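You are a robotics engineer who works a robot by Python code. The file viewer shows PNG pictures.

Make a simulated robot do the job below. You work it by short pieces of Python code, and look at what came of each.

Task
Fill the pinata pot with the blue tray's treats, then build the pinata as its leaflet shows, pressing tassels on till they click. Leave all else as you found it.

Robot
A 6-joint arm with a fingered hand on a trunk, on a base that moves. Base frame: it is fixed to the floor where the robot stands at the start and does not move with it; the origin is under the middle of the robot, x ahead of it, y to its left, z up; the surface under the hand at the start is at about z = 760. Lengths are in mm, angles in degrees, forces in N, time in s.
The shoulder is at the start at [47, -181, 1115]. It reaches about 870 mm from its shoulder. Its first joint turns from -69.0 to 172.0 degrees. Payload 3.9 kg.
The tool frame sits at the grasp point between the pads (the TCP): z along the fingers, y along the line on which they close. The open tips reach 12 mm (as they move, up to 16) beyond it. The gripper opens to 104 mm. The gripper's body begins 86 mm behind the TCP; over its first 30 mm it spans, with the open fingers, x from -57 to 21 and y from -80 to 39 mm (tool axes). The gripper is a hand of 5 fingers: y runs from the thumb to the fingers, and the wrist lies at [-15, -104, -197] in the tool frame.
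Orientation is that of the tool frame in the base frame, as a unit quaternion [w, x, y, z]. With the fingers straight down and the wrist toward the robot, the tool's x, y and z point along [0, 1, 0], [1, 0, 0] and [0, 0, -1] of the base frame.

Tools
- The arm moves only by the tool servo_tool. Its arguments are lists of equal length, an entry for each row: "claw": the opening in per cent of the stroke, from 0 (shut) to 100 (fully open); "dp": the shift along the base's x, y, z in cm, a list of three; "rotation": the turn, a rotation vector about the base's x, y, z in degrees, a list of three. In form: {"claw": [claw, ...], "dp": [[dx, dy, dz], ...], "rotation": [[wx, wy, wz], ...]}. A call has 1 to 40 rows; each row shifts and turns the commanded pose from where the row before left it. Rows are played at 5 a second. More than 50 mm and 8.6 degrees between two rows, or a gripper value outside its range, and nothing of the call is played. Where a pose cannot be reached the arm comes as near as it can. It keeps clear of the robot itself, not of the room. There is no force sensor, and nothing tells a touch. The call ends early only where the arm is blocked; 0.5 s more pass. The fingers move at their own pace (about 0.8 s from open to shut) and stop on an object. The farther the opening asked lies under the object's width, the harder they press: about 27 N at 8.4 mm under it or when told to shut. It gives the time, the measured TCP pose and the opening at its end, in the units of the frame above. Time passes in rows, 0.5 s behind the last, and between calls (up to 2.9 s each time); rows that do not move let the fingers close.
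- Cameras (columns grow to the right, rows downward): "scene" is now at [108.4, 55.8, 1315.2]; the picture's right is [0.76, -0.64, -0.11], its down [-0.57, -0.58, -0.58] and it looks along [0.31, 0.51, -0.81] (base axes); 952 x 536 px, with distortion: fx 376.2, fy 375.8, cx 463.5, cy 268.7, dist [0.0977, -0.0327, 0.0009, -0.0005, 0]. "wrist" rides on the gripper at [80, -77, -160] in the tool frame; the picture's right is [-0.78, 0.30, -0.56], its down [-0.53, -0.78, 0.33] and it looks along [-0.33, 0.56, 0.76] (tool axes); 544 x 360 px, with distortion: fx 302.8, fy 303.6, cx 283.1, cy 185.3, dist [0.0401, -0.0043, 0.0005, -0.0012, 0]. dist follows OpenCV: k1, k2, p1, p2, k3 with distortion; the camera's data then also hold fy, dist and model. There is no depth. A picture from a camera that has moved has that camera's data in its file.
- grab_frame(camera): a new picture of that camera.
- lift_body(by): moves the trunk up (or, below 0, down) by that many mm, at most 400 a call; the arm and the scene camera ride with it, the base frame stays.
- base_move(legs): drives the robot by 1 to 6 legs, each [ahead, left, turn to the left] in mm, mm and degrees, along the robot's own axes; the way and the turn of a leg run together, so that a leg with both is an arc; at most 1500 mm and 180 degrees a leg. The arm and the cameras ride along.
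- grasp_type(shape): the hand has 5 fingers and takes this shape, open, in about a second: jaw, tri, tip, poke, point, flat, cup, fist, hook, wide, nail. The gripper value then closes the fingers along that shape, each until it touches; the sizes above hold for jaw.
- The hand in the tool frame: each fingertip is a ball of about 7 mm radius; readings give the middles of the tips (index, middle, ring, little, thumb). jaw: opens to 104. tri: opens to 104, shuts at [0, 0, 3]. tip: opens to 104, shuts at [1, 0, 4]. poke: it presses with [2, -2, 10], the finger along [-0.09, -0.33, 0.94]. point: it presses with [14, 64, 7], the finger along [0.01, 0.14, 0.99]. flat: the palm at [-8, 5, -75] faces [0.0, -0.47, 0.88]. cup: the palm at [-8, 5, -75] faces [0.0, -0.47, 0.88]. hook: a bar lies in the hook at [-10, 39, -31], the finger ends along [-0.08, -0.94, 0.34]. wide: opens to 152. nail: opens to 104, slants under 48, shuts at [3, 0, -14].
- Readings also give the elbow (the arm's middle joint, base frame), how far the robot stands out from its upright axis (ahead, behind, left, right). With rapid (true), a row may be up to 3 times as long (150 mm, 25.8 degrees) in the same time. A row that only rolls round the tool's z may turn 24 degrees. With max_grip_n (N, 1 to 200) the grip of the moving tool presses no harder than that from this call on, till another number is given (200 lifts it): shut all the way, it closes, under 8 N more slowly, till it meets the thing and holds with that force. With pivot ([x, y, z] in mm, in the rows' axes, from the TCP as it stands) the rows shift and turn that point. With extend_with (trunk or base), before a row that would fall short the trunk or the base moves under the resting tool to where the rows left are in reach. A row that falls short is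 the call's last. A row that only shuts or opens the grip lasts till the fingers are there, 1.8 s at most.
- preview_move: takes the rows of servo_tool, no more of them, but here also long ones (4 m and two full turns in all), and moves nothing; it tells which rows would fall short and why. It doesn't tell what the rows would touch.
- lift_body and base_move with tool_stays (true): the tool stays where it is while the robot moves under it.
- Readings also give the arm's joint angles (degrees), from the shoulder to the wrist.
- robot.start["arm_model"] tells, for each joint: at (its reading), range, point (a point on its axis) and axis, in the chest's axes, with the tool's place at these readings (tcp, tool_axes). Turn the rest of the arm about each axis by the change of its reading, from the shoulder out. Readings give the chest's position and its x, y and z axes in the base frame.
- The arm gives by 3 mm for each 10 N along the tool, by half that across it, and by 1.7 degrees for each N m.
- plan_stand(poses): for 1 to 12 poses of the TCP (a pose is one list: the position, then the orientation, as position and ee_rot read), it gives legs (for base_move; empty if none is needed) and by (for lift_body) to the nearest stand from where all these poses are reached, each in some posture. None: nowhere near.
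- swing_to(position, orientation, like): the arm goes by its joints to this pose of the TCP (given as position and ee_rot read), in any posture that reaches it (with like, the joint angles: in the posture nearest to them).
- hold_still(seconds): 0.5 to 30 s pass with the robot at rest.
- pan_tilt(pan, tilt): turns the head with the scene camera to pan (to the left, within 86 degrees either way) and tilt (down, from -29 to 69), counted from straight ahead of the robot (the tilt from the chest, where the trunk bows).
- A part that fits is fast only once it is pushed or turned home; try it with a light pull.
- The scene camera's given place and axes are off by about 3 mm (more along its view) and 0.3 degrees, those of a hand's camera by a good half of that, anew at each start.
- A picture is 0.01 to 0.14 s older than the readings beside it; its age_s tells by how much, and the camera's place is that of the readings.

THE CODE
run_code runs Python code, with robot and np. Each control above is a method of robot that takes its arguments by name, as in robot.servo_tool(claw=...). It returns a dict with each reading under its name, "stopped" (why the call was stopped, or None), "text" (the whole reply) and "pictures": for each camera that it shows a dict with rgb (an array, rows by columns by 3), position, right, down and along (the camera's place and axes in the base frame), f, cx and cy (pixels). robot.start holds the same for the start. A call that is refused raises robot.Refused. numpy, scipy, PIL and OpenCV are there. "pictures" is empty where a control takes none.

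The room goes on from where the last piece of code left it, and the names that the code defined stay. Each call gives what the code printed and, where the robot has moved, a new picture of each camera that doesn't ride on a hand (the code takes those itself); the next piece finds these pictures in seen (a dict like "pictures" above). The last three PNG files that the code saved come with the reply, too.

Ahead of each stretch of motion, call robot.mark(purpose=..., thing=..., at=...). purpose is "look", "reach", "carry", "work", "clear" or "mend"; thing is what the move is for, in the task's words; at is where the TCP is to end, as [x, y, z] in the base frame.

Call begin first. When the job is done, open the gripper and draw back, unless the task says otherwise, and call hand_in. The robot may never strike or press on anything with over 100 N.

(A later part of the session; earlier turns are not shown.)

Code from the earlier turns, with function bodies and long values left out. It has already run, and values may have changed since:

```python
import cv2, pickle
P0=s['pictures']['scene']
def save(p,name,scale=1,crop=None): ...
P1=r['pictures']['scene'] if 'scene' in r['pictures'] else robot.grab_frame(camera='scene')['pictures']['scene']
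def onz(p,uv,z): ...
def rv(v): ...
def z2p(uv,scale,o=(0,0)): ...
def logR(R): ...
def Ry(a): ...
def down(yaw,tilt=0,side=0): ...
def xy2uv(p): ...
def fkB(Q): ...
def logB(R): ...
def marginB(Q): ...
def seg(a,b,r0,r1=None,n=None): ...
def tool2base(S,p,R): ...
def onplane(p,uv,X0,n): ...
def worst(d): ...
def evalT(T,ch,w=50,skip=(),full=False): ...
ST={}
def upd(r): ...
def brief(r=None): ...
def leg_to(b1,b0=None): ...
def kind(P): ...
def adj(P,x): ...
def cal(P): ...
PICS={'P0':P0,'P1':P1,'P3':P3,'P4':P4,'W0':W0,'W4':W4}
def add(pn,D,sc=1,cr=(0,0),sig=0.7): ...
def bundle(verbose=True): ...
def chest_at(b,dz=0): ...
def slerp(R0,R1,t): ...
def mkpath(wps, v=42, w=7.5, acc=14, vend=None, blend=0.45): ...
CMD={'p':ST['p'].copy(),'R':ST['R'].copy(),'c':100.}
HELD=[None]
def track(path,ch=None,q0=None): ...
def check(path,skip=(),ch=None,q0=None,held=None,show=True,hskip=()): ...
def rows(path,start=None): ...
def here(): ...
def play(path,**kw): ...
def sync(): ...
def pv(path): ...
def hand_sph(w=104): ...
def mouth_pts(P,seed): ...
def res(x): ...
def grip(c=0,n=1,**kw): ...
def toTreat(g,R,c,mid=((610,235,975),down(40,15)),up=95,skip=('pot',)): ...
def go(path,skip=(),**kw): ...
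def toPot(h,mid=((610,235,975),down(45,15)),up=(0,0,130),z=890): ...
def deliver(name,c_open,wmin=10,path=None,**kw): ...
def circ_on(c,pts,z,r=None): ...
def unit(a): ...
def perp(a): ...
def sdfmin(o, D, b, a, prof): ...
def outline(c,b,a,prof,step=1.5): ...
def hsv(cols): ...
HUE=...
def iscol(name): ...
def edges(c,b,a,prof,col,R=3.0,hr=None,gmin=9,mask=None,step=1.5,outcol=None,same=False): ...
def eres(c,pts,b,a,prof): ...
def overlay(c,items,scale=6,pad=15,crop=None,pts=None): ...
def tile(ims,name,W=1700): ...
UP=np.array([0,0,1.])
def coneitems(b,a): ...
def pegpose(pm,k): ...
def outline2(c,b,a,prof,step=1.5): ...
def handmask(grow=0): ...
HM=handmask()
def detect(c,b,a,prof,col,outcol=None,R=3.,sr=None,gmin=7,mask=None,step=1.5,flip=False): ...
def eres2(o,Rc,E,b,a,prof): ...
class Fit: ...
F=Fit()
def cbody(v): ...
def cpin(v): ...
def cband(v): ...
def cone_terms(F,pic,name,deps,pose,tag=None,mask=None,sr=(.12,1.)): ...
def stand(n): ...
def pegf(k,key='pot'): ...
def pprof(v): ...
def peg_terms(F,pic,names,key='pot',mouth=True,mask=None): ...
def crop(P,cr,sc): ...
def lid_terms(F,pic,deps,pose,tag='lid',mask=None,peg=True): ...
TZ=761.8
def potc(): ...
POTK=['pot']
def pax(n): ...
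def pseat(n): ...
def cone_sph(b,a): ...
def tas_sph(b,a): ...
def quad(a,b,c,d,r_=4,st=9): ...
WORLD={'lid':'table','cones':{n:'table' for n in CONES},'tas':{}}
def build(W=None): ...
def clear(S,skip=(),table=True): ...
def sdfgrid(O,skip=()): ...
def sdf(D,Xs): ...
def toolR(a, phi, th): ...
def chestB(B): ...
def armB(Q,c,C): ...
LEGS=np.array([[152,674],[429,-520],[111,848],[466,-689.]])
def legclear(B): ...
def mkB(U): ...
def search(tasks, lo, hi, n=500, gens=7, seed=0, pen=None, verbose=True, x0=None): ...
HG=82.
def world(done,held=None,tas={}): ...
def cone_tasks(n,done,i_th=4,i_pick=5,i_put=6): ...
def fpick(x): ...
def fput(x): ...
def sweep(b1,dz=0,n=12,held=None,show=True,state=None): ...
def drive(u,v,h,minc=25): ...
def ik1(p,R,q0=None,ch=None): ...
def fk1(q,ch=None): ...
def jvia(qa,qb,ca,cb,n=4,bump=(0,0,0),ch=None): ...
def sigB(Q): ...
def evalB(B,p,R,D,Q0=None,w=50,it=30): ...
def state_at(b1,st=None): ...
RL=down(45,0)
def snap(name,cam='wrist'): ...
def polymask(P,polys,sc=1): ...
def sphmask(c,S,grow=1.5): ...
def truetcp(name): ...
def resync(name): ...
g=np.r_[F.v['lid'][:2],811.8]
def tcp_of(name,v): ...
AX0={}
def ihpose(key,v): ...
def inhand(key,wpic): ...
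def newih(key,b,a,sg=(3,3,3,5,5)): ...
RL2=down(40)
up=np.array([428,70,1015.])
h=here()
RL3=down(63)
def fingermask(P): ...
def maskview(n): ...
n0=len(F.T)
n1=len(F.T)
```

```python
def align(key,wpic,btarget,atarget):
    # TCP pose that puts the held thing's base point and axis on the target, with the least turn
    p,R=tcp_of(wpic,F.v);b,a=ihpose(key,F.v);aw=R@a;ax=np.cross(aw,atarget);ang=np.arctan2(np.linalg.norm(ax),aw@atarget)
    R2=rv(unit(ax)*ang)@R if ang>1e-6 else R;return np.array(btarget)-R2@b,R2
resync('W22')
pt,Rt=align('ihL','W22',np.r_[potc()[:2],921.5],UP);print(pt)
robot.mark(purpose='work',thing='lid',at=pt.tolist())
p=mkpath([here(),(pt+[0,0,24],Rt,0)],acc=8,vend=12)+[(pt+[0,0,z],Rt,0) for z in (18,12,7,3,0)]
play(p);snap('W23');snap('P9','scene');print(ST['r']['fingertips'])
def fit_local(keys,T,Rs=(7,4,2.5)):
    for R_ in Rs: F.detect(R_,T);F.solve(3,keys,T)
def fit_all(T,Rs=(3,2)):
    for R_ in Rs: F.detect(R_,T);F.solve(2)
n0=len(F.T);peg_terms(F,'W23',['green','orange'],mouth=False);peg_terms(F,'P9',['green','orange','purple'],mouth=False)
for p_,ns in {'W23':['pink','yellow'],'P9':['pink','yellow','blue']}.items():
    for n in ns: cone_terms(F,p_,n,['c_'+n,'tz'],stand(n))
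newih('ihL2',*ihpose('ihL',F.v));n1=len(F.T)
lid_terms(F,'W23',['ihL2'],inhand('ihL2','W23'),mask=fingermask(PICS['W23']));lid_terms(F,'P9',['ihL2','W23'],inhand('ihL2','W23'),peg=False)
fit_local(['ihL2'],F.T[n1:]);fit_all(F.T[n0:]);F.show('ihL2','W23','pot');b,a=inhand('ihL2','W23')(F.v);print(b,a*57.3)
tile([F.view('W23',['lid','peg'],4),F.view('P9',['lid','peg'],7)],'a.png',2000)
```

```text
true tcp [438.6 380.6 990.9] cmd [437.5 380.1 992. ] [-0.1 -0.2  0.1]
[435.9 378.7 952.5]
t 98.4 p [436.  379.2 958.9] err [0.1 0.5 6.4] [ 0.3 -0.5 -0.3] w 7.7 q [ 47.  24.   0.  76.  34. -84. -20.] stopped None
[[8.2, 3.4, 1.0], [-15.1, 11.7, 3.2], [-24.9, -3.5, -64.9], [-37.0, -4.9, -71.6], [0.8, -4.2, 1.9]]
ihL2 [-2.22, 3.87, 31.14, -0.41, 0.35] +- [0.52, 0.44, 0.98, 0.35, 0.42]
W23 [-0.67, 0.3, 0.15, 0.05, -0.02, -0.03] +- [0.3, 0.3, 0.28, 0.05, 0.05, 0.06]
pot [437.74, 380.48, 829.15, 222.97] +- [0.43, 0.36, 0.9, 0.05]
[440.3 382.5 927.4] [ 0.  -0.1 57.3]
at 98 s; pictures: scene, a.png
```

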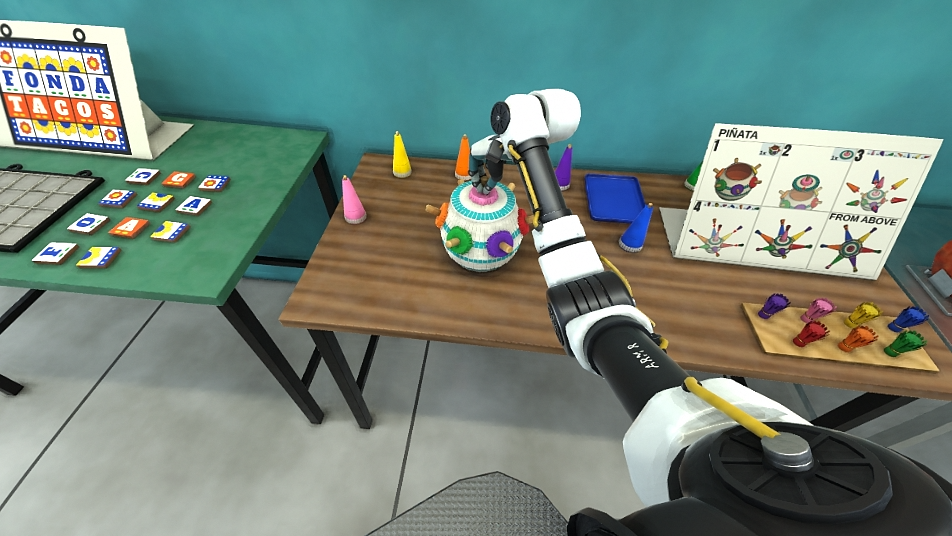

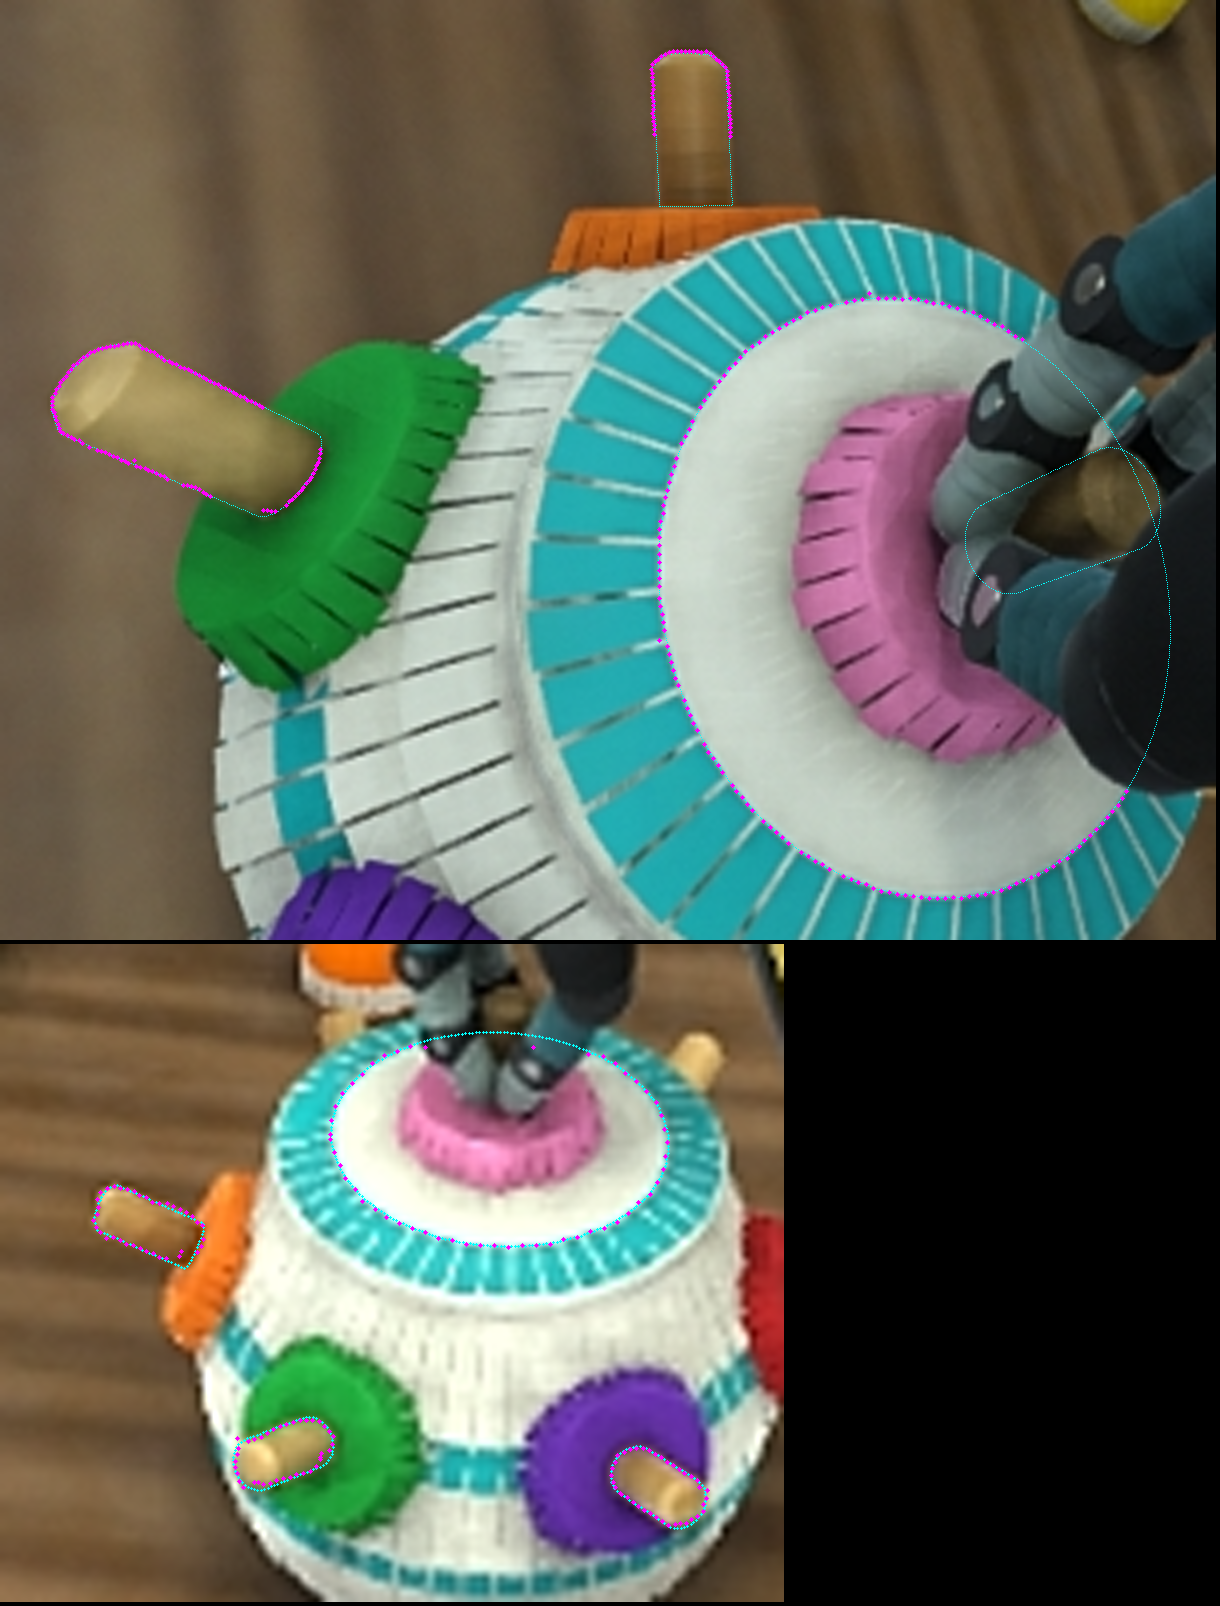

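```python
p=CMD['p'].copy();play([(p+[-0.8,-0.6,4],Rt,0),(p+[-2.4,-1.8,5.8],Rt,0)]);snap('W24');snap('P10','scene');print(ST['r']['fingertips'])
def refs(pic,pegs=(),cones=(),on=(),mask=None):
    if pegs: peg_terms(F,pic,pegs,key=POTK[0],mouth=False,mask=mask)
    for n in cones: cone_terms(F,pic,n,['c_'+n,'tz'],stand(n),mask=mask)
n0=len(F.T);refs('W24',['green','orange'],['pink','yellow']);refs('P10',['green','orange','purple'],['pink','yellow','blue'])
F.par('lid3',[438,381,927.4],4);n1=len(F.T)
lid_terms(F,'W24',['lid3'],lambda v:(v['lid3'],UP),mask=fingermask(PICS['W24']));lid_terms(F,'P10',['lid3'],lambda v:(v['lid3'],UP),peg=False)
fit_local(['lid3'],F.T[n1:]);fit_all(F.T[n0:]);F.show('lid3','W24','pot')
tile([F.view('W24',['lid','peg'],4),F.view('P10',['lid','peg'],7)],'a.png',2000)
```

```text
t 99.2 p [432.4 377.1 959.2] err [-1.1  0.2  0.9] [ 0.2  0.  -0.4] w 7.0 q [ 46.  24.   0.  77.  34. -85. -20.] stopped None
[[6.9, 2.1, 0.8], [-5.9, 17.2, 3.2], [-24.9, -3.5, -64.9], [-37.0, -4.9, -71.6], [-5.6, -7.3, 1.8]]
lid3 [439.57, 379.29, 927.5] +- [0.59, 0.38, 0.89]
W24 [0.07, -0.3, 0.9, 0.04, -0.05, -0.03] +- [0.29, 0.29, 0.27, 0.05, 0.05, 0.05]
pot [437.67, 380.46, 829.3, 222.98] +- [0.43, 0.35, 0.87, 0.04]
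at 99 s; pictures: scene, a.png
```

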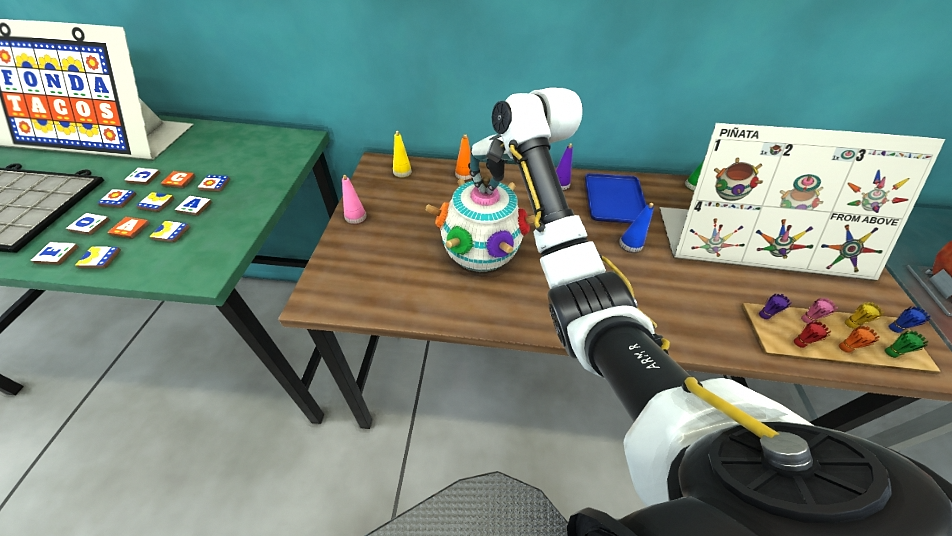

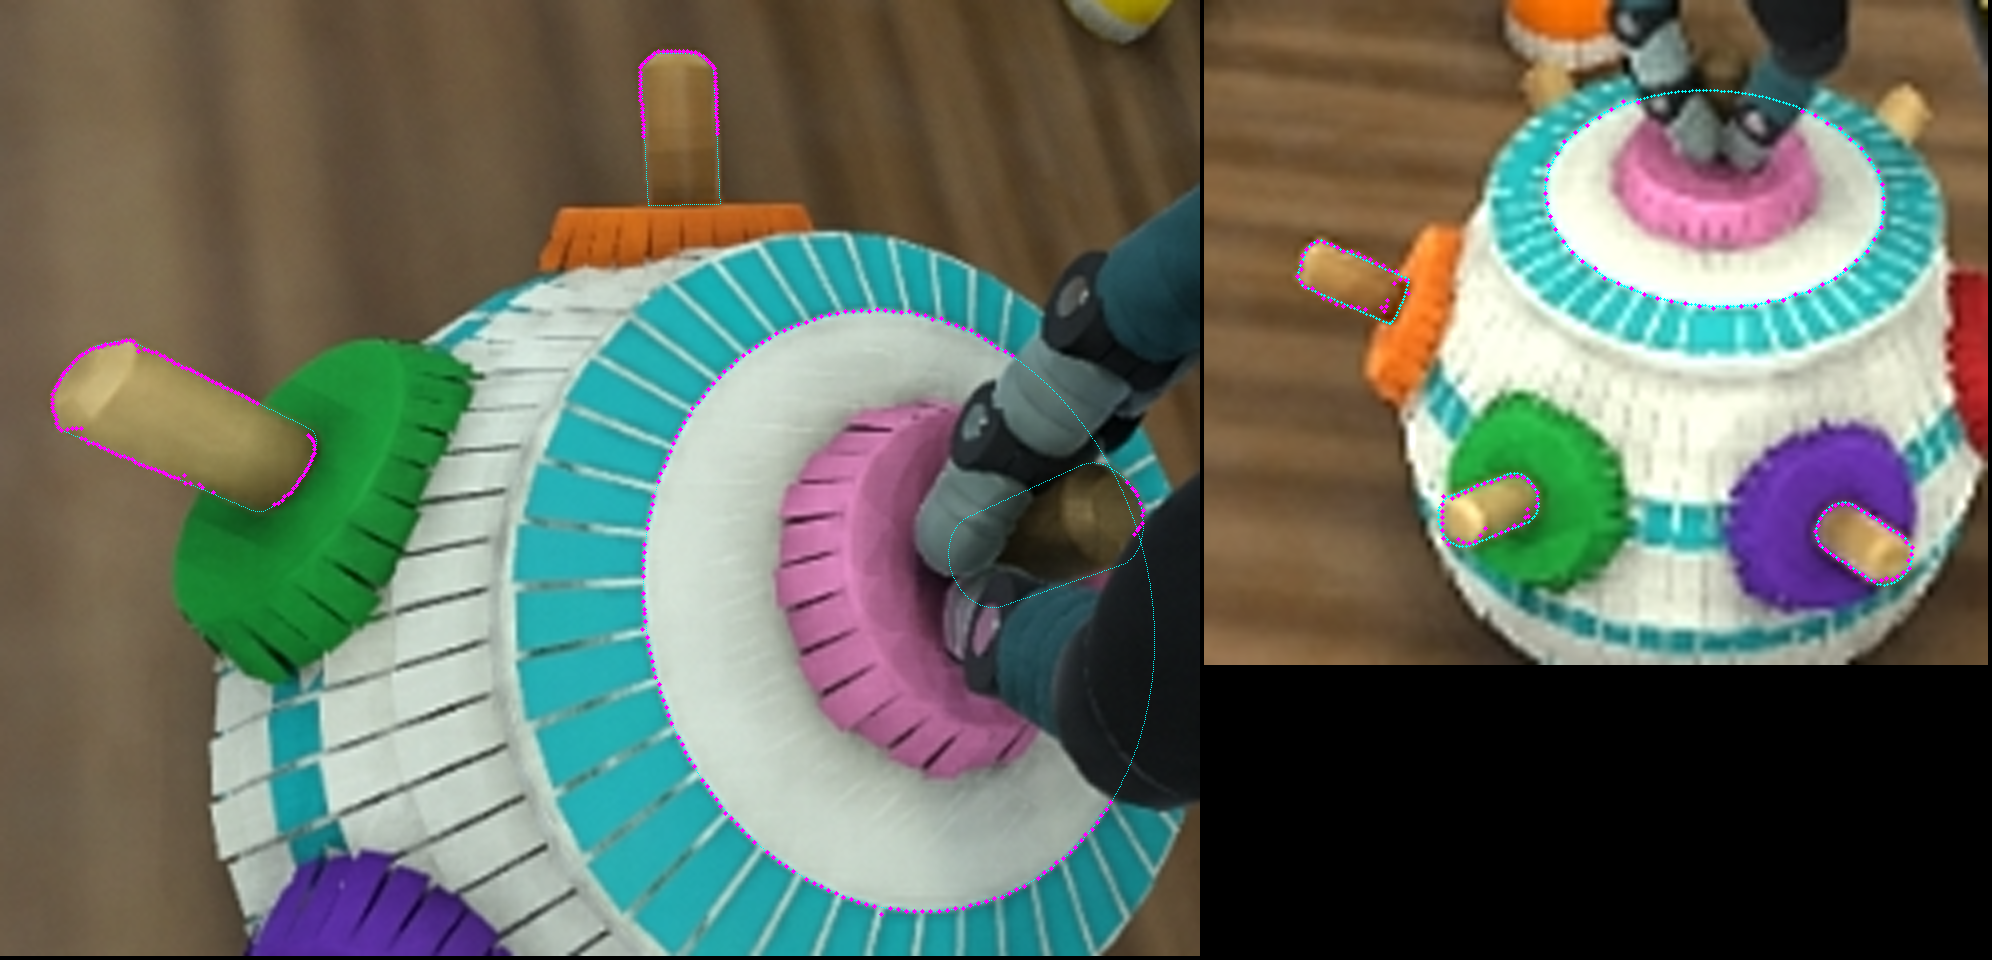

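```python
HELD[0]=None;WORLD['lid']='on'
_b=build
def lidc(): return F.v[LIDK[0]].copy()
LIDK=['lid3']
def pseat(n): return lidc()+UP*F.v['ls'][2] if n=='pink' else potc()+pax(n)*F.v['ps'][1]
def build(W=None):
    W=W or WORLD;O=_b({**W,'lid':None});l=lidc()
    O['lid']=np.vstack([[[*(l+[0,0,-13]),30]]]+[[*(l+[r_*np.cos(a),r_*np.sin(a),z]),7] for r_,z in ((45,-5),(65,-5),(22,9)) for a in np.linspace(0,6.28,40)]);O['peg_pink']=seg(l+[0,0,17],l+[0,0,43],8.5)
    return O
OB=build()
robot.mark(purpose='clear',thing='lid',at=(CMD['p']+[0,0,70]).tolist())
h=here();play([(h[0],h[1],36)]+mkpath([(h[0],h[1],36),(h[0]+[0,0,50],h[1],40),(h[0]+[5,15,85],down(63,8),50)]))
snap('W25');snap('P11','scene')
n0=len(F.T);refs('W25',['green','orange'],['pink','yellow']);refs('P11',['green','orange','purple'],['pink','yellow','blue'])
F.par('lid4',F.v['lid3'],4);n1=len(F.T);LIDK[0]='lid4'
lid_terms(F,'W25',['lid4'],lambda v:(v['lid4'],UP),mask=fingermask(PICS['W25']));lid_terms(F,'P11',['lid4'],lambda v:(v['lid4'],UP))
fit_local(['lid4'],F.T[n1:]);fit_all(F.T[n0:]);F.show('lid4','pot','ls');OB=build()
tile([F.view('W25',['lid','peg'],4),F.view('P11',['lid','peg'],7)],'a.png',2000)
def cur(): return np.r_[xy2uv(ST['b']),ST['b'][2],(ST['ch'][0][2]-1118.8)/1.015]
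print(cur())
for th in (20,40):
  tk=cone_tasks('orange',[])
  for nm,T_ in (('both',tk),('pick',tk[:1]),('put',tk[1:])):
    print(th,nm);search(T_,[-250,100,-20,110,th,-130,-180],[30,900,100,110,th,150,180],n=300,gens=6)
```

```text
t 101.7 p [ 438.5  391.9 1045.2] err [ 0.  -0.   1.9] [ 0.1  0.2 -0.2] w 50.3 q [ 53.  25.   0.  80.  37. -89. -16.] stopped None
lid4 [440.39, 378.56, 927.46] +- [0.52, 0.36, 0.87]
pot [437.71, 380.51, 829.23, 222.97] +- [0.42, 0.34, 0.85, 0.04]
ls [52.16, 68.5, 17.96, 45.0] +- [0.13, 4.0, 0.24, 3.0]
[-226.4  236.7   46.3  109.3]
20 both
x [-37.0, 475.0, 66.0, 110.0, 20.0, 31.0, -53.0] score 18.8
     q [26, 49, 0, 43, 20, -49, 4] margin,arm,hand (27.0, 61.0, 23.0)
     q [23, 57, 0, 58, 26, -62, 7] margin,arm,hand (32.0, 75.0, 23.0)
     q [2, 11, 0, 99, -55, -103, -31] margin,arm,hand (12.0, 82.0, 44.0)
     q [12, 4, 0, 93, -62, -104, -35] margin,arm,hand (10.0, 75.0, 75.0)
20 pick
x [30.0, 123.0, 80.0, 110.0, 20.0, 85.0, 89.0] score 43.0
     q [25, 45, 0, 58, 40, -52, -34] margin,arm,hand (40.0, 61.0, 39.0)
     q [26, 51, 0, 69, 42, -63, -28] margin,arm,hand (44.0, 90.0, 39.0)
20 put
x [-63.0, 900.0, 36.0, 110.0, 20.0, 88.0, -53.0] score 43.0
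     q [-15, 48, 0, 98, -18, -71, -24] margin,arm,hand (44.0, 87.0, 44.0)
     q [-7, 38, 0, 103, -23, -79, -35] margin,arm,hand (36.0, 75.0, 75.0)
40 both
x [-70.0, 491.0, 73.0, 110.0, 40.0, 45.0, -53.0] score 24.6
     q [13, 55, 0, 40, 12, -34, 1] margin,arm,hand (24.0, 53.0, 34.0)
     q [-2, 69, 0, 60, 25, -45, 9] margin,arm,hand (22.0, 84.0, 34.0)
     q [-11, 22, 0, 97, -55, -98, -29] margin,arm,hand (17.0, 68.0, 42.0)
     q [0, 15, 0, 94, -62, -98, -37] margin,arm,hand (17.0, 33.0, 76.0)
40 pick
x [14.0, 189.0, 72.0, 110.0, 40.0, 114.0, -54.0] score 43.0
     q [21, 47, 0, 61, 67, -45, -86] margin,arm,hand (37.0, 66.0, 33.0)
     q [19, 54, 0, 74, 65, -51, -73] margin,arm,hand (43.0, 90.0, 61.0)
40 put
x [-221.0, 778.0, 45.0, 110.0, 40.0, 7.0, -34.0] score 43.0
     q [7, 36, 0, 76, -24, -58, -58] margin,arm,hand (42.0, 90.0, 42.0)
     q [13, 29, 0, 79, -28, -65, -64] margin,arm,hand (35.0, 75.0, 83.0)
at 102 s; pictures: scene, a.png
```

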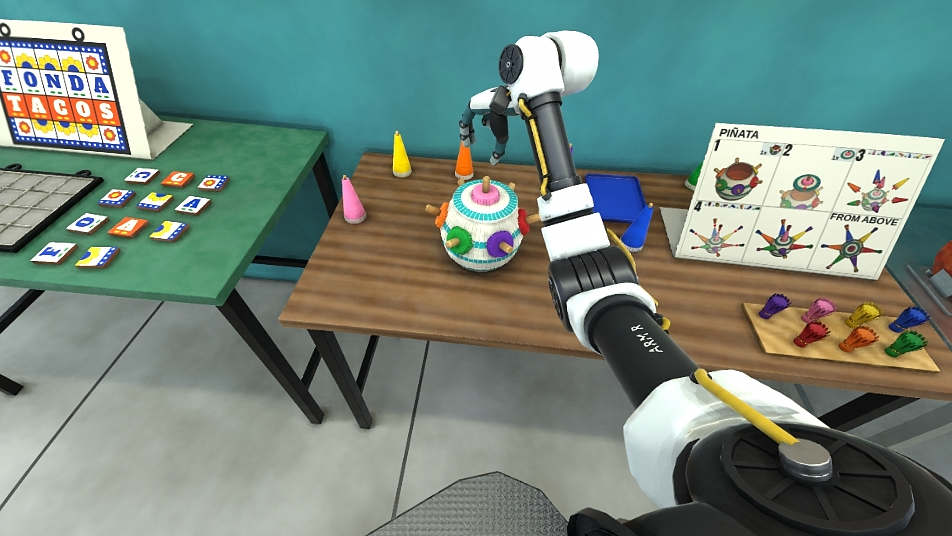

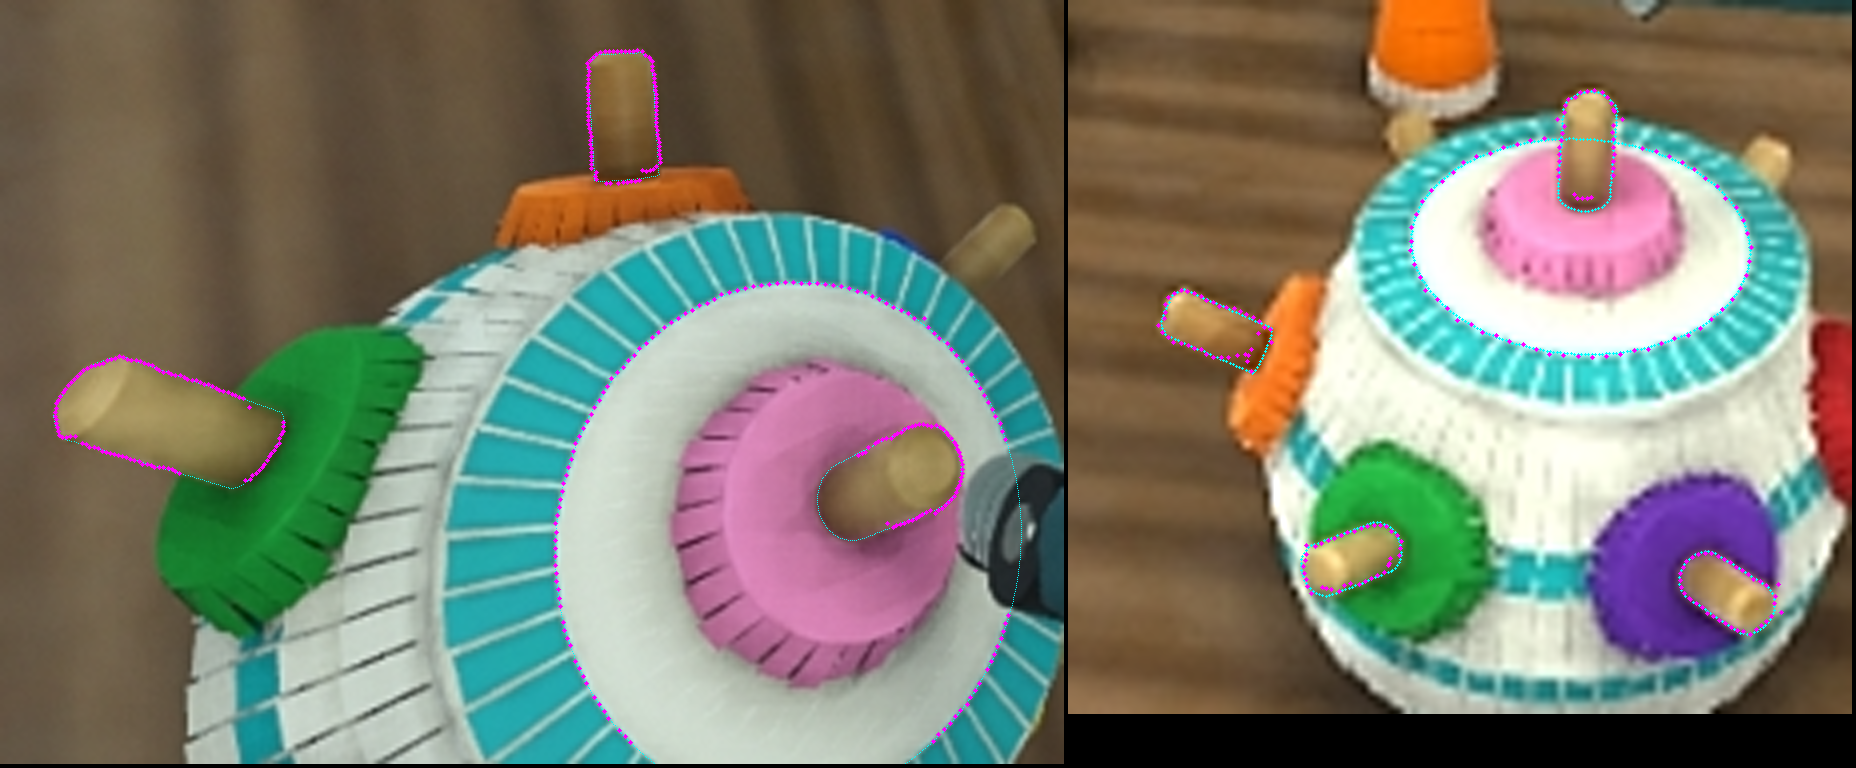

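```python
G_=Fit();G_.v=dict(F.v);G_.m=dict(F.m);G_.sg=dict(F.sg);G_.pics=F.pics;G_.R0=F.R0
G_.par('disc',[71.5,6.5],5);G_.par('lip',[918,66.5,3],5)
AX0['ihL0']=np.array([0,0,-1.]);G_.par('ihL0',F.v['ihL'],5)
lid_terms(G_,'W21',['ihL0'],inhand('ihL0','W21'),mask=fingermask(PICS['W21']),peg=False)
for R_ in (5,3): G_.detect(R_);G_.solve(3,['ihL0'])
HUE['table']=(28,14,.3)
for pic,pose in [('W21',inhand('ihL0','W21')),('W19',lambda v:(v['lid'],UP)),('P0',lambda v:(v['lid'],UP)),('P1',lambda v:(v['lid'],UP))]:
    G_.term(pic,['disc'],lambda v,pose=pose:(*pose(v),[(-v['disc'][1],v['disc'][0]),(0,v['disc'][0])]),'any','disc',outcol='table',mask=fingermask(PICS[pic]) if pic[0]=='W' else None)
for pic in ('W7','W9','W18','W4'):
    G_.term(pic,['lip'],lambda v:(np.r_[v['pot'][:2],0],UP,[(v['lip'][0]+v['lip'][2]*np.sin(a),v['lip'][1]+v['lip'][2]*np.cos(a)) for a in np.radians([0,30,60,90])]),'white','lip',outcol='table')
for R_ in (5,3,2): G_.detect(R_);G_.solve(3,['disc','lip'])
G_.show('disc','lip')
tile([G_.view('W21',['disc'],6,(135,180,220,340)),G_.view('W7',['lip'],6,(170,130,310,260)),G_.view('W18',['lip'],6,(0,180,130,290)),crop(PICS['W23'],(130,200,230,360),6)],'a.png',1600)
```

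```text
disc [70.31, 13.37] +- [0.14, 0.54]
lip [914.51, 64.82, 3.66] +- [0.86, 0.95, 1.26]
at 102 s; pictures: a.png
```

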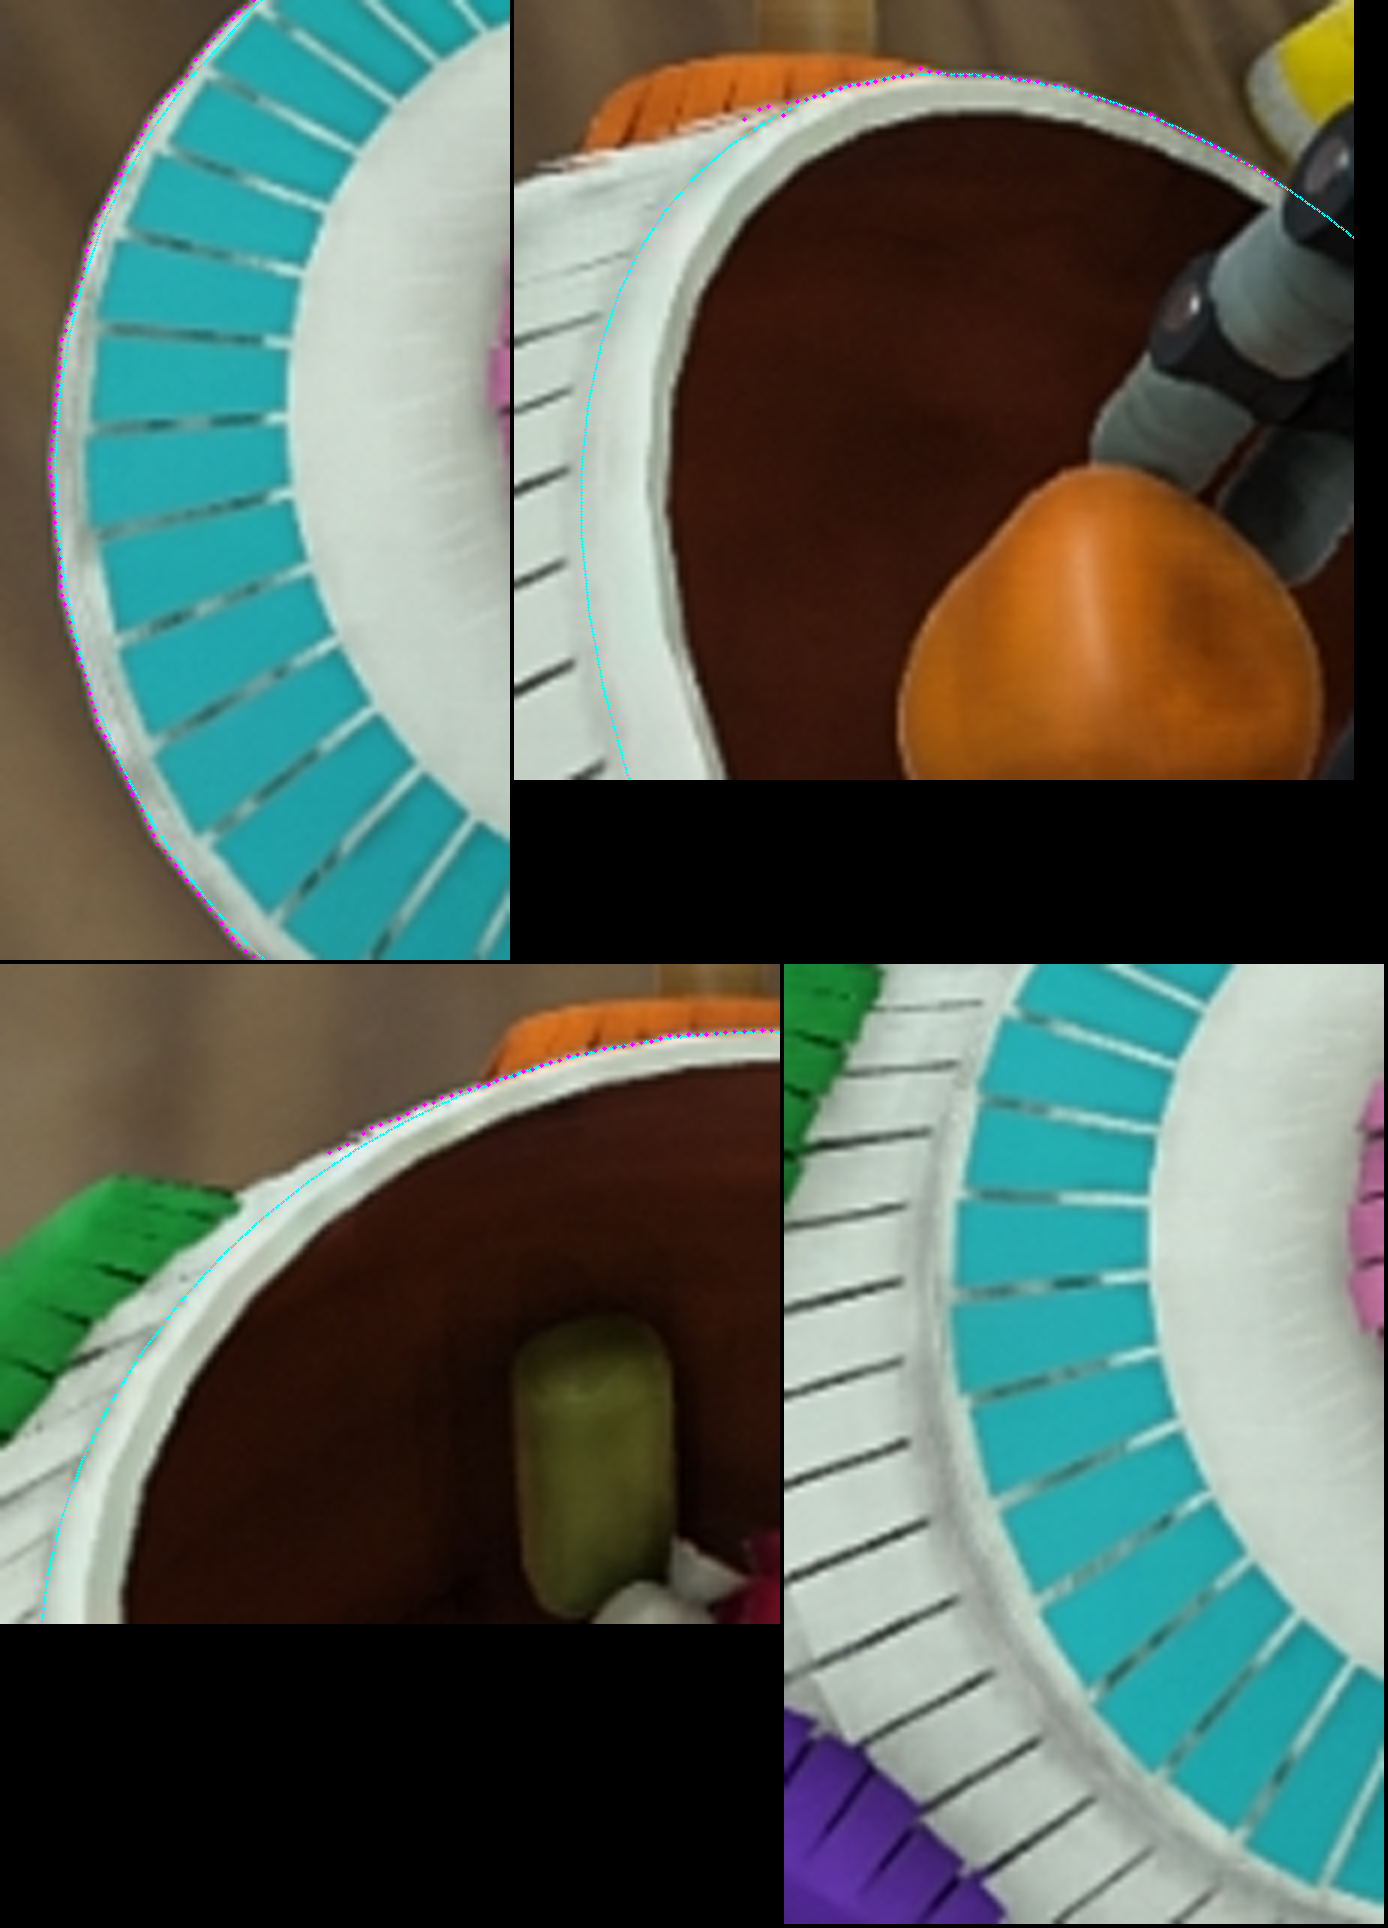

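```python
def plan_free(qa,qb,D,ch=None,held=None,w=56,ca=0,cb=0,n=7,want=(45,35),seed=0,show=True,gens=22):
    c,C=ch or ST['ch'];rg=np.random.default_rng(seed);T=np.linspace(0,1,22);Bs=np.stack([np.sin(np.pi*T),np.sin(2*np.pi*T),np.sin(3*np.pi*T)],1)
    H=hand_sph(w)[::2];H=np.vstack([H,held]) if held is not None else H
    def qs(d,T=T,Bs=Bs): return qa+(qb-qa)*T[None,:,None]+np.einsum('tk,nkj->ntj',Bs,d)
    def cost(d,info=False):
        Q=qs(d);N,M=Q.shape[:2];Qf=Q.reshape(-1,7);p,R,_,_=fkB(Qf);p=p@C.T+c;R=C@R
        A,ra=armB(Qf,np.tile(c,(N*M,1)),np.tile(C,(N*M,1,1)));a_=(sdf(D,A)-ra).min(1).reshape(N,M);h_=(sdf(D,np.einsum('nij,kj->nki',R,H[:,:3])+p[:,None])-H[:,3]).min(1).reshape(N,M)
        m=marginB(Qf).reshape(N,M);sg=sigB(Qf).reshape(N,M);p=p.reshape(N,M,3);R=R.reshape(N,M,3,3)
        dp=np.linalg.norm(np.diff(p,axis=1),axis=2);dr=np.degrees(np.linalg.norm(logB((R[:,1:]@R[:,:-1].transpose(0,1,3,2)).reshape(-1,3,3)),axis=1)).reshape(N,M-1)
        def lim(v,W,k): return np.minimum(W,np.minimum(v[0,0]+k*T,v[0,-1]+k*(1-T)))
        J=np.sqrt((dp**2).sum(1)*M)+2.5*np.sqrt((dr**2).sum(1)*M)+0.4*np.sqrt((np.diff(Q,axis=1)**2).sum((1,2))*M)
        J=J+(np.maximum(lim(a_,want[0],150)-a_,0)**2).sum(1)*.25+(np.maximum(lim(h_,want[1],120)-h_,0)**2).sum(1)*.5+(np.maximum(lim(m,10,20)-m,0)**2).sum(1)*3+(np.maximum(lim(sg,45,50)-sg,0)**2).sum(1)*.3
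        return (J,a_.min(),h_.min(),m.min(),sg.min(),dp.sum(),dr.sum()) if info else J
    mu=np.zeros((3,7));sd=np.array([18,8,4.])[:,None]*np.array([1,1,0,1,1,1,1]);best=(cost(mu[None])[0],mu.copy())
    for g in range(gens):
        d=mu+sd*rg.normal(size=(90,3,7));d[0]=best[1];d[1]=mu;J=cost(d);o=np.argsort(J)[:14]
        if J[o[0]]<best[0]: best=(J[o[0]],d[o[0]].copy())
        mu=d[o].mean(0);sd=0.6*sd+0.4*d[o].std(0)*1.05
    if show: print('free: cost,arm,hand,margin,sig,len,rot',[round(float(np.ravel(x)[0])) for x in cost(best[1][None],True)])
    T2=np.linspace(0,1,n+2)[1:-1];Q=qs(best[1][None],T2,np.stack([np.sin(k*np.pi*T2) for k in (1,2,3)],1))[0]
    return [(*fk1(q,(c,C)),ca+(cb-ca)*min(1,t*1.5)) for q,t in zip(Q,T2)]
def cone_tasks(n,done,i_th=4,i_pick=5,i_put=6,hg=None):
    hg=hg or HG;O=build(world(done,n));D=sdfgrid(O);g=np.r_[F.v['c_'+n],TZ+hg];s0=pseat(n)+pax(n)*hg
    def fpick(x): R=toolR(UP,x[i_pick],x[i_th]);return [(g,R),(g+[0,0,90],R)]
    def fput(x): R=toolR(pax(n),x[i_put],x[i_th]);return [(s0,R),(s0+pax(n)*65,R)]
    return [(fpick,D,56),(fput,D,50)]
tk=cone_tasks('orange',[])
for dzr in ((110,110),(40,200)):
    b=search(tk,[-200,300,40,dzr[0],30,0,-100],[20,750,100,dzr[1],45,100,0],n=500,gens=8,x0=[-70,491,73,110,40,45,-53])
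```

```text
x [-58.0, 566.0, 66.0, 110.0, 40.0, 43.0, -48.0] score 31.7
     q [19, 52, 0, 38, 14, -32, -9] margin,arm,hand (23.0, 72.0, 33.0)
     q [8, 64, 0, 58, 24, -45, -3] margin,arm,hand (27.0, 90.0, 33.0)
     q [-18, 24, 0, 106, -50, -94, -33] margin,arm,hand (21.0, 82.0, 42.0)
     q [-7, 15, 0, 104, -58, -94, -43] margin,arm,hand (21.0, 42.0, 78.0)
x [-63.0, 603.0, 59.0, 67.0, 41.0, 50.0, -41.0] score 32.2
     q [22, 53, 0, 43, 26, -35, -30] margin,arm,hand (25.0, 65.0, 36.0)
     q [19, 61, 0, 57, 31, -47, -25] margin,arm,hand (29.0, 90.0, 36.0)
     q [-20, 28, 0, 117, -42, -94, -47] margin,arm,hand (21.0, 88.0, 42.0)
     q [-7, 15, 0, 114, -52, -93, -60] margin,arm,hand (21.0, 55.0, 81.0)
at 102 s; pictures: none, as the robot has not moved
```

```python
pts=np.array([(85,780),(120,763),(150,752),(180,745),(210,742),(240,742),(270,745)],float);uv=np.c_[380+pts[:,0]/3,490+(pts[:,1]-644)/3]
for z in (100,300,600,800): A=onz(F.cam('P1'),uv,z)[:,:2];print(z,A.round().tolist(),np.linalg.norm(A,axis=1).round())
tile([crop(P1,(390,505,570,536),8),crop(P0,(300,470,420,536),8),crop(PICS['P7'],(340,440,700,536),4)],'a.png',1500)
```

```text
100 [[282.0, 64.0], [287.0, 33.0], [289.0, 6.0], [289.0, -20.0], [285.0, -46.0], [280.0, -72.0], [272.0, -98.0]] [289. 289. 289. 289. 289. 289. 289.]
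300 [[259.0, 50.0], [263.0, 24.0], [265.0, 2.0], [264.0, -20.0], [261.0, -42.0], [257.0, -64.0], [251.0, -85.0]] [264. 264. 265. 265. 265. 265. 265.]
600 [[223.0, 30.0], [227.0, 12.0], [228.0, -4.0], [227.0, -20.0], [225.0, -35.0], [222.0, -51.0], [218.0, -66.0]] [225. 227. 228. 228. 228. 228. 227.]
800 [[200.0, 16.0], [202.0, 3.0], [203.0, -8.0], [203.0, -20.0], [201.0, -31.0], [199.0, -42.0], [196.0, -53.0]] [201. 202. 203. 204. 204. 203. 203.]
at 102 s; pictures: a.png
```

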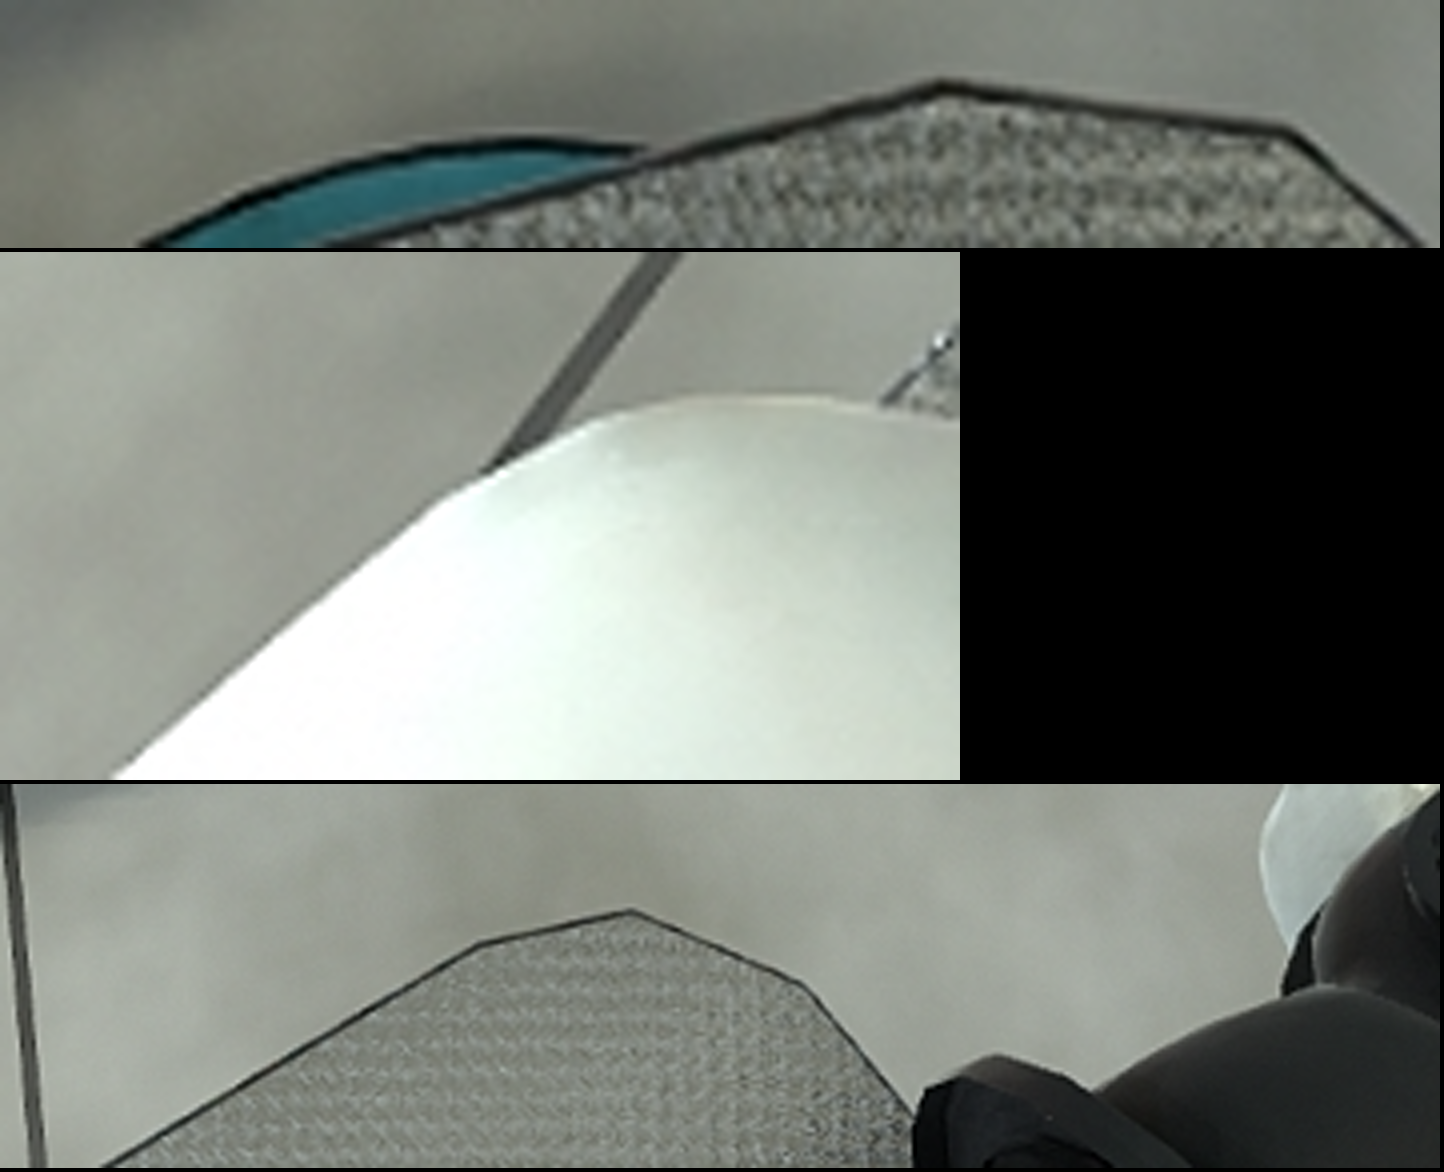

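```python
def legclear(B): return np.linalg.norm(B[:,None,:2]-LEGS[None],axis=2).min(1)-365
PLATE=np.array([[x,y,z,28.] for x,y in [(150,-90),(155,-30),(155,30),(150,90),(120,-125),(120,125),(70,-130),(70,130)] for z in (-235,-275)])
def search2(tasks,lo,hi,ref=None,n=360,gens=8,seed=0,pen=None,verbose=True,x0=None,cap=27,wq=0.05,wd=0.008,see=None):
    rg=np.random.default_rng(seed);lo,hi=np.array(lo,float),np.array(hi,float);Xs=lo+(hi-lo)*rg.random((n*2,len(lo)))
    if x0 is not None: Xs[0]=x0
    for g in range(gens):
        B=mkB(Xs);c,C=chestB(B);pl=(sdf(tasks[0][1],np.einsum('nij,kj->nki',C,PLATE[:,:3])+c[:,None])-28).min(1)
        sc=np.minimum.reduce([legclear(B)*2+27,pl,np.full(len(B),100)]);info=[];tot=0;first=None
        for fn,D,w in tasks:
            PR=[fn(x) for x in Xs];Q=None
            for j in range(len(PR[0])):
                Q,mg,ca,ch_=evalB(B,np.array([a[j][0] for a in PR]),np.array([a[j][1] for a in PR]),D,Q,w);s_=np.minimum.reduce([mg,(ca-10)*0.7,ch_*1.2]);sc=np.minimum(sc,s_);tot=tot+np.minimum(s_,35);info.append((Q.copy(),mg,ca,ch_))
            if first is None: first=Q.copy()
        sc=np.minimum(sc,cap)+0.1*tot/len(info)
        if ref is not None:
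            x1,q1=ref;sc=sc-wq*np.linalg.norm((first-q1)*np.array([1,1,0,.7,.6,.6,.5]),axis=1)-wd*(np.linalg.norm(Xs[:,:2]-x1[:2],axis=1)+5*np.abs(Xs[:,2]-x1[2])+2*np.abs(Xs[:,3]-x1[3]))
        if pen: sc=sc-np.array([pen(x) for x in Xs])
        o=np.argsort(-sc);best=(Xs[o[0]].copy(),sc[o[0]],[(a[0][o[0]],*[float(b[o[0]].round()) for b in a[1:]]) for a in info]);el=Xs[o[:16]]
        Xs=np.clip(np.vstack([el,el[rg.integers(0,16,n//2)]+rg.normal(size=(n//2,len(lo)))*(hi-lo)*0.12*0.72**g]),lo,hi)
    if verbose:
        print('x',best[0].round().tolist(),'score',round(best[1],1))
        for a in best[2]: print('     q',a[0].round().astype(int).tolist(),'margin,arm,hand',a[1:])
    return best
dz=cur()[3]
b1=search2(tk[:1],[-250,0,10,dz,40,-60,0],[30,700,100,dz,40,150,0],ref=(cur(),ST['q']))
b2=search2(tk[1:],[-300,200,0,dz,40,0,-120],[30,900,100,dz,40,0,60],ref=(b1[0],b1[2][1][0]))
```

```text
x [30.0, 203.0, 57.0, 109.0, 40.0, 117.0, 0.0] score 25.7
     q [41, 27, 0, 48, 55, -55, -102] margin,arm,hand (33.0, 57.0, 37.0)
     q [41, 30, 0, 63, 51, -65, -89] margin,arm,hand (36.0, 86.0, 59.0)
x [-300.0, 530.0, 62.0, 109.0, 40.0, 0.0, -3.0] score 24.4
     q [30, 34, 0, 60, -6, -80, -87] margin,arm,hand (35.0, 90.0, 42.0)
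     q [39, 27, 0, 55, -14, -82, -88] margin,arm,hand (33.0, 90.0, 95.0)
at 102 s; pictures: none, as the robot has not moved
```

```python
def toolcam(n):
    c=F.cam(n);p,R=tcp_of(n,F.v);return {**c,'position':R.T@(c['position']-p),'right':R.T@c['right'],'down':R.T@c['down'],'along':R.T@c['along']}
tc=toolcam('W19');print(tc['position'])
for uv in [(1055,635),(1032,650),(1075,610)]: print([onplane(tc,z2p(uv,3),[x,0,0],np.array([1.,0,0])) for x in (-18,-26)])
print('index joints',[onplane(tc,z2p(uv,3),[16,0,0],np.array([1.,0,0])) for uv in [(845,545),(918,478),(1060,440)]])
print('thumb',[onplane(tc,z2p(uv,3),[x,0,0],np.array([1.,0,0])) for uv,x in [((783,875),8),((870,885),9),((1130,760),12),((1000,700),2),((1100,640),0)]])
ims=[]
for th,hg in ((40,84),(50,86),(30,86)):
    a=Ry(-th).T@np.array([0,0,-1.]);b=-a*hg+[0,0,3];ims.append(overlay(toolcam('W25'),[(b,a,cbody(F.v)),(b,a,cpin(F.v)),(b,a,[(-43,8),(-10,8)])],2,crop=(60,80,420,360)))
tile(ims,'a.png',1500)
```

```text
[  80.7  -80.  -154.5]
[array([-18. ,  19.1, -37.3]), array([-26. ,  27.1, -27.8])]
[array([-18. ,  17.4, -31.4]), array([-26. ,  25.3, -21.4])]
[array([-18. ,  23.6, -41.5]), array([-26. ,  32. , -32.4])]
index joints [array([16. , 32.9, -3.6]), array([ 16. ,  40.6, -26.4]), array([ 16. ,  25.4, -69.4])]
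thumb [array([  8. , -38.3, -11.6]), array([  9. , -42.3, -40.7]), array([ 12. , -32.7, -89. ]), array([  2. , -10.3, -51.3]), array([  0. ,  -3.1, -68.7])]
at 102 s; pictures: a.png
```

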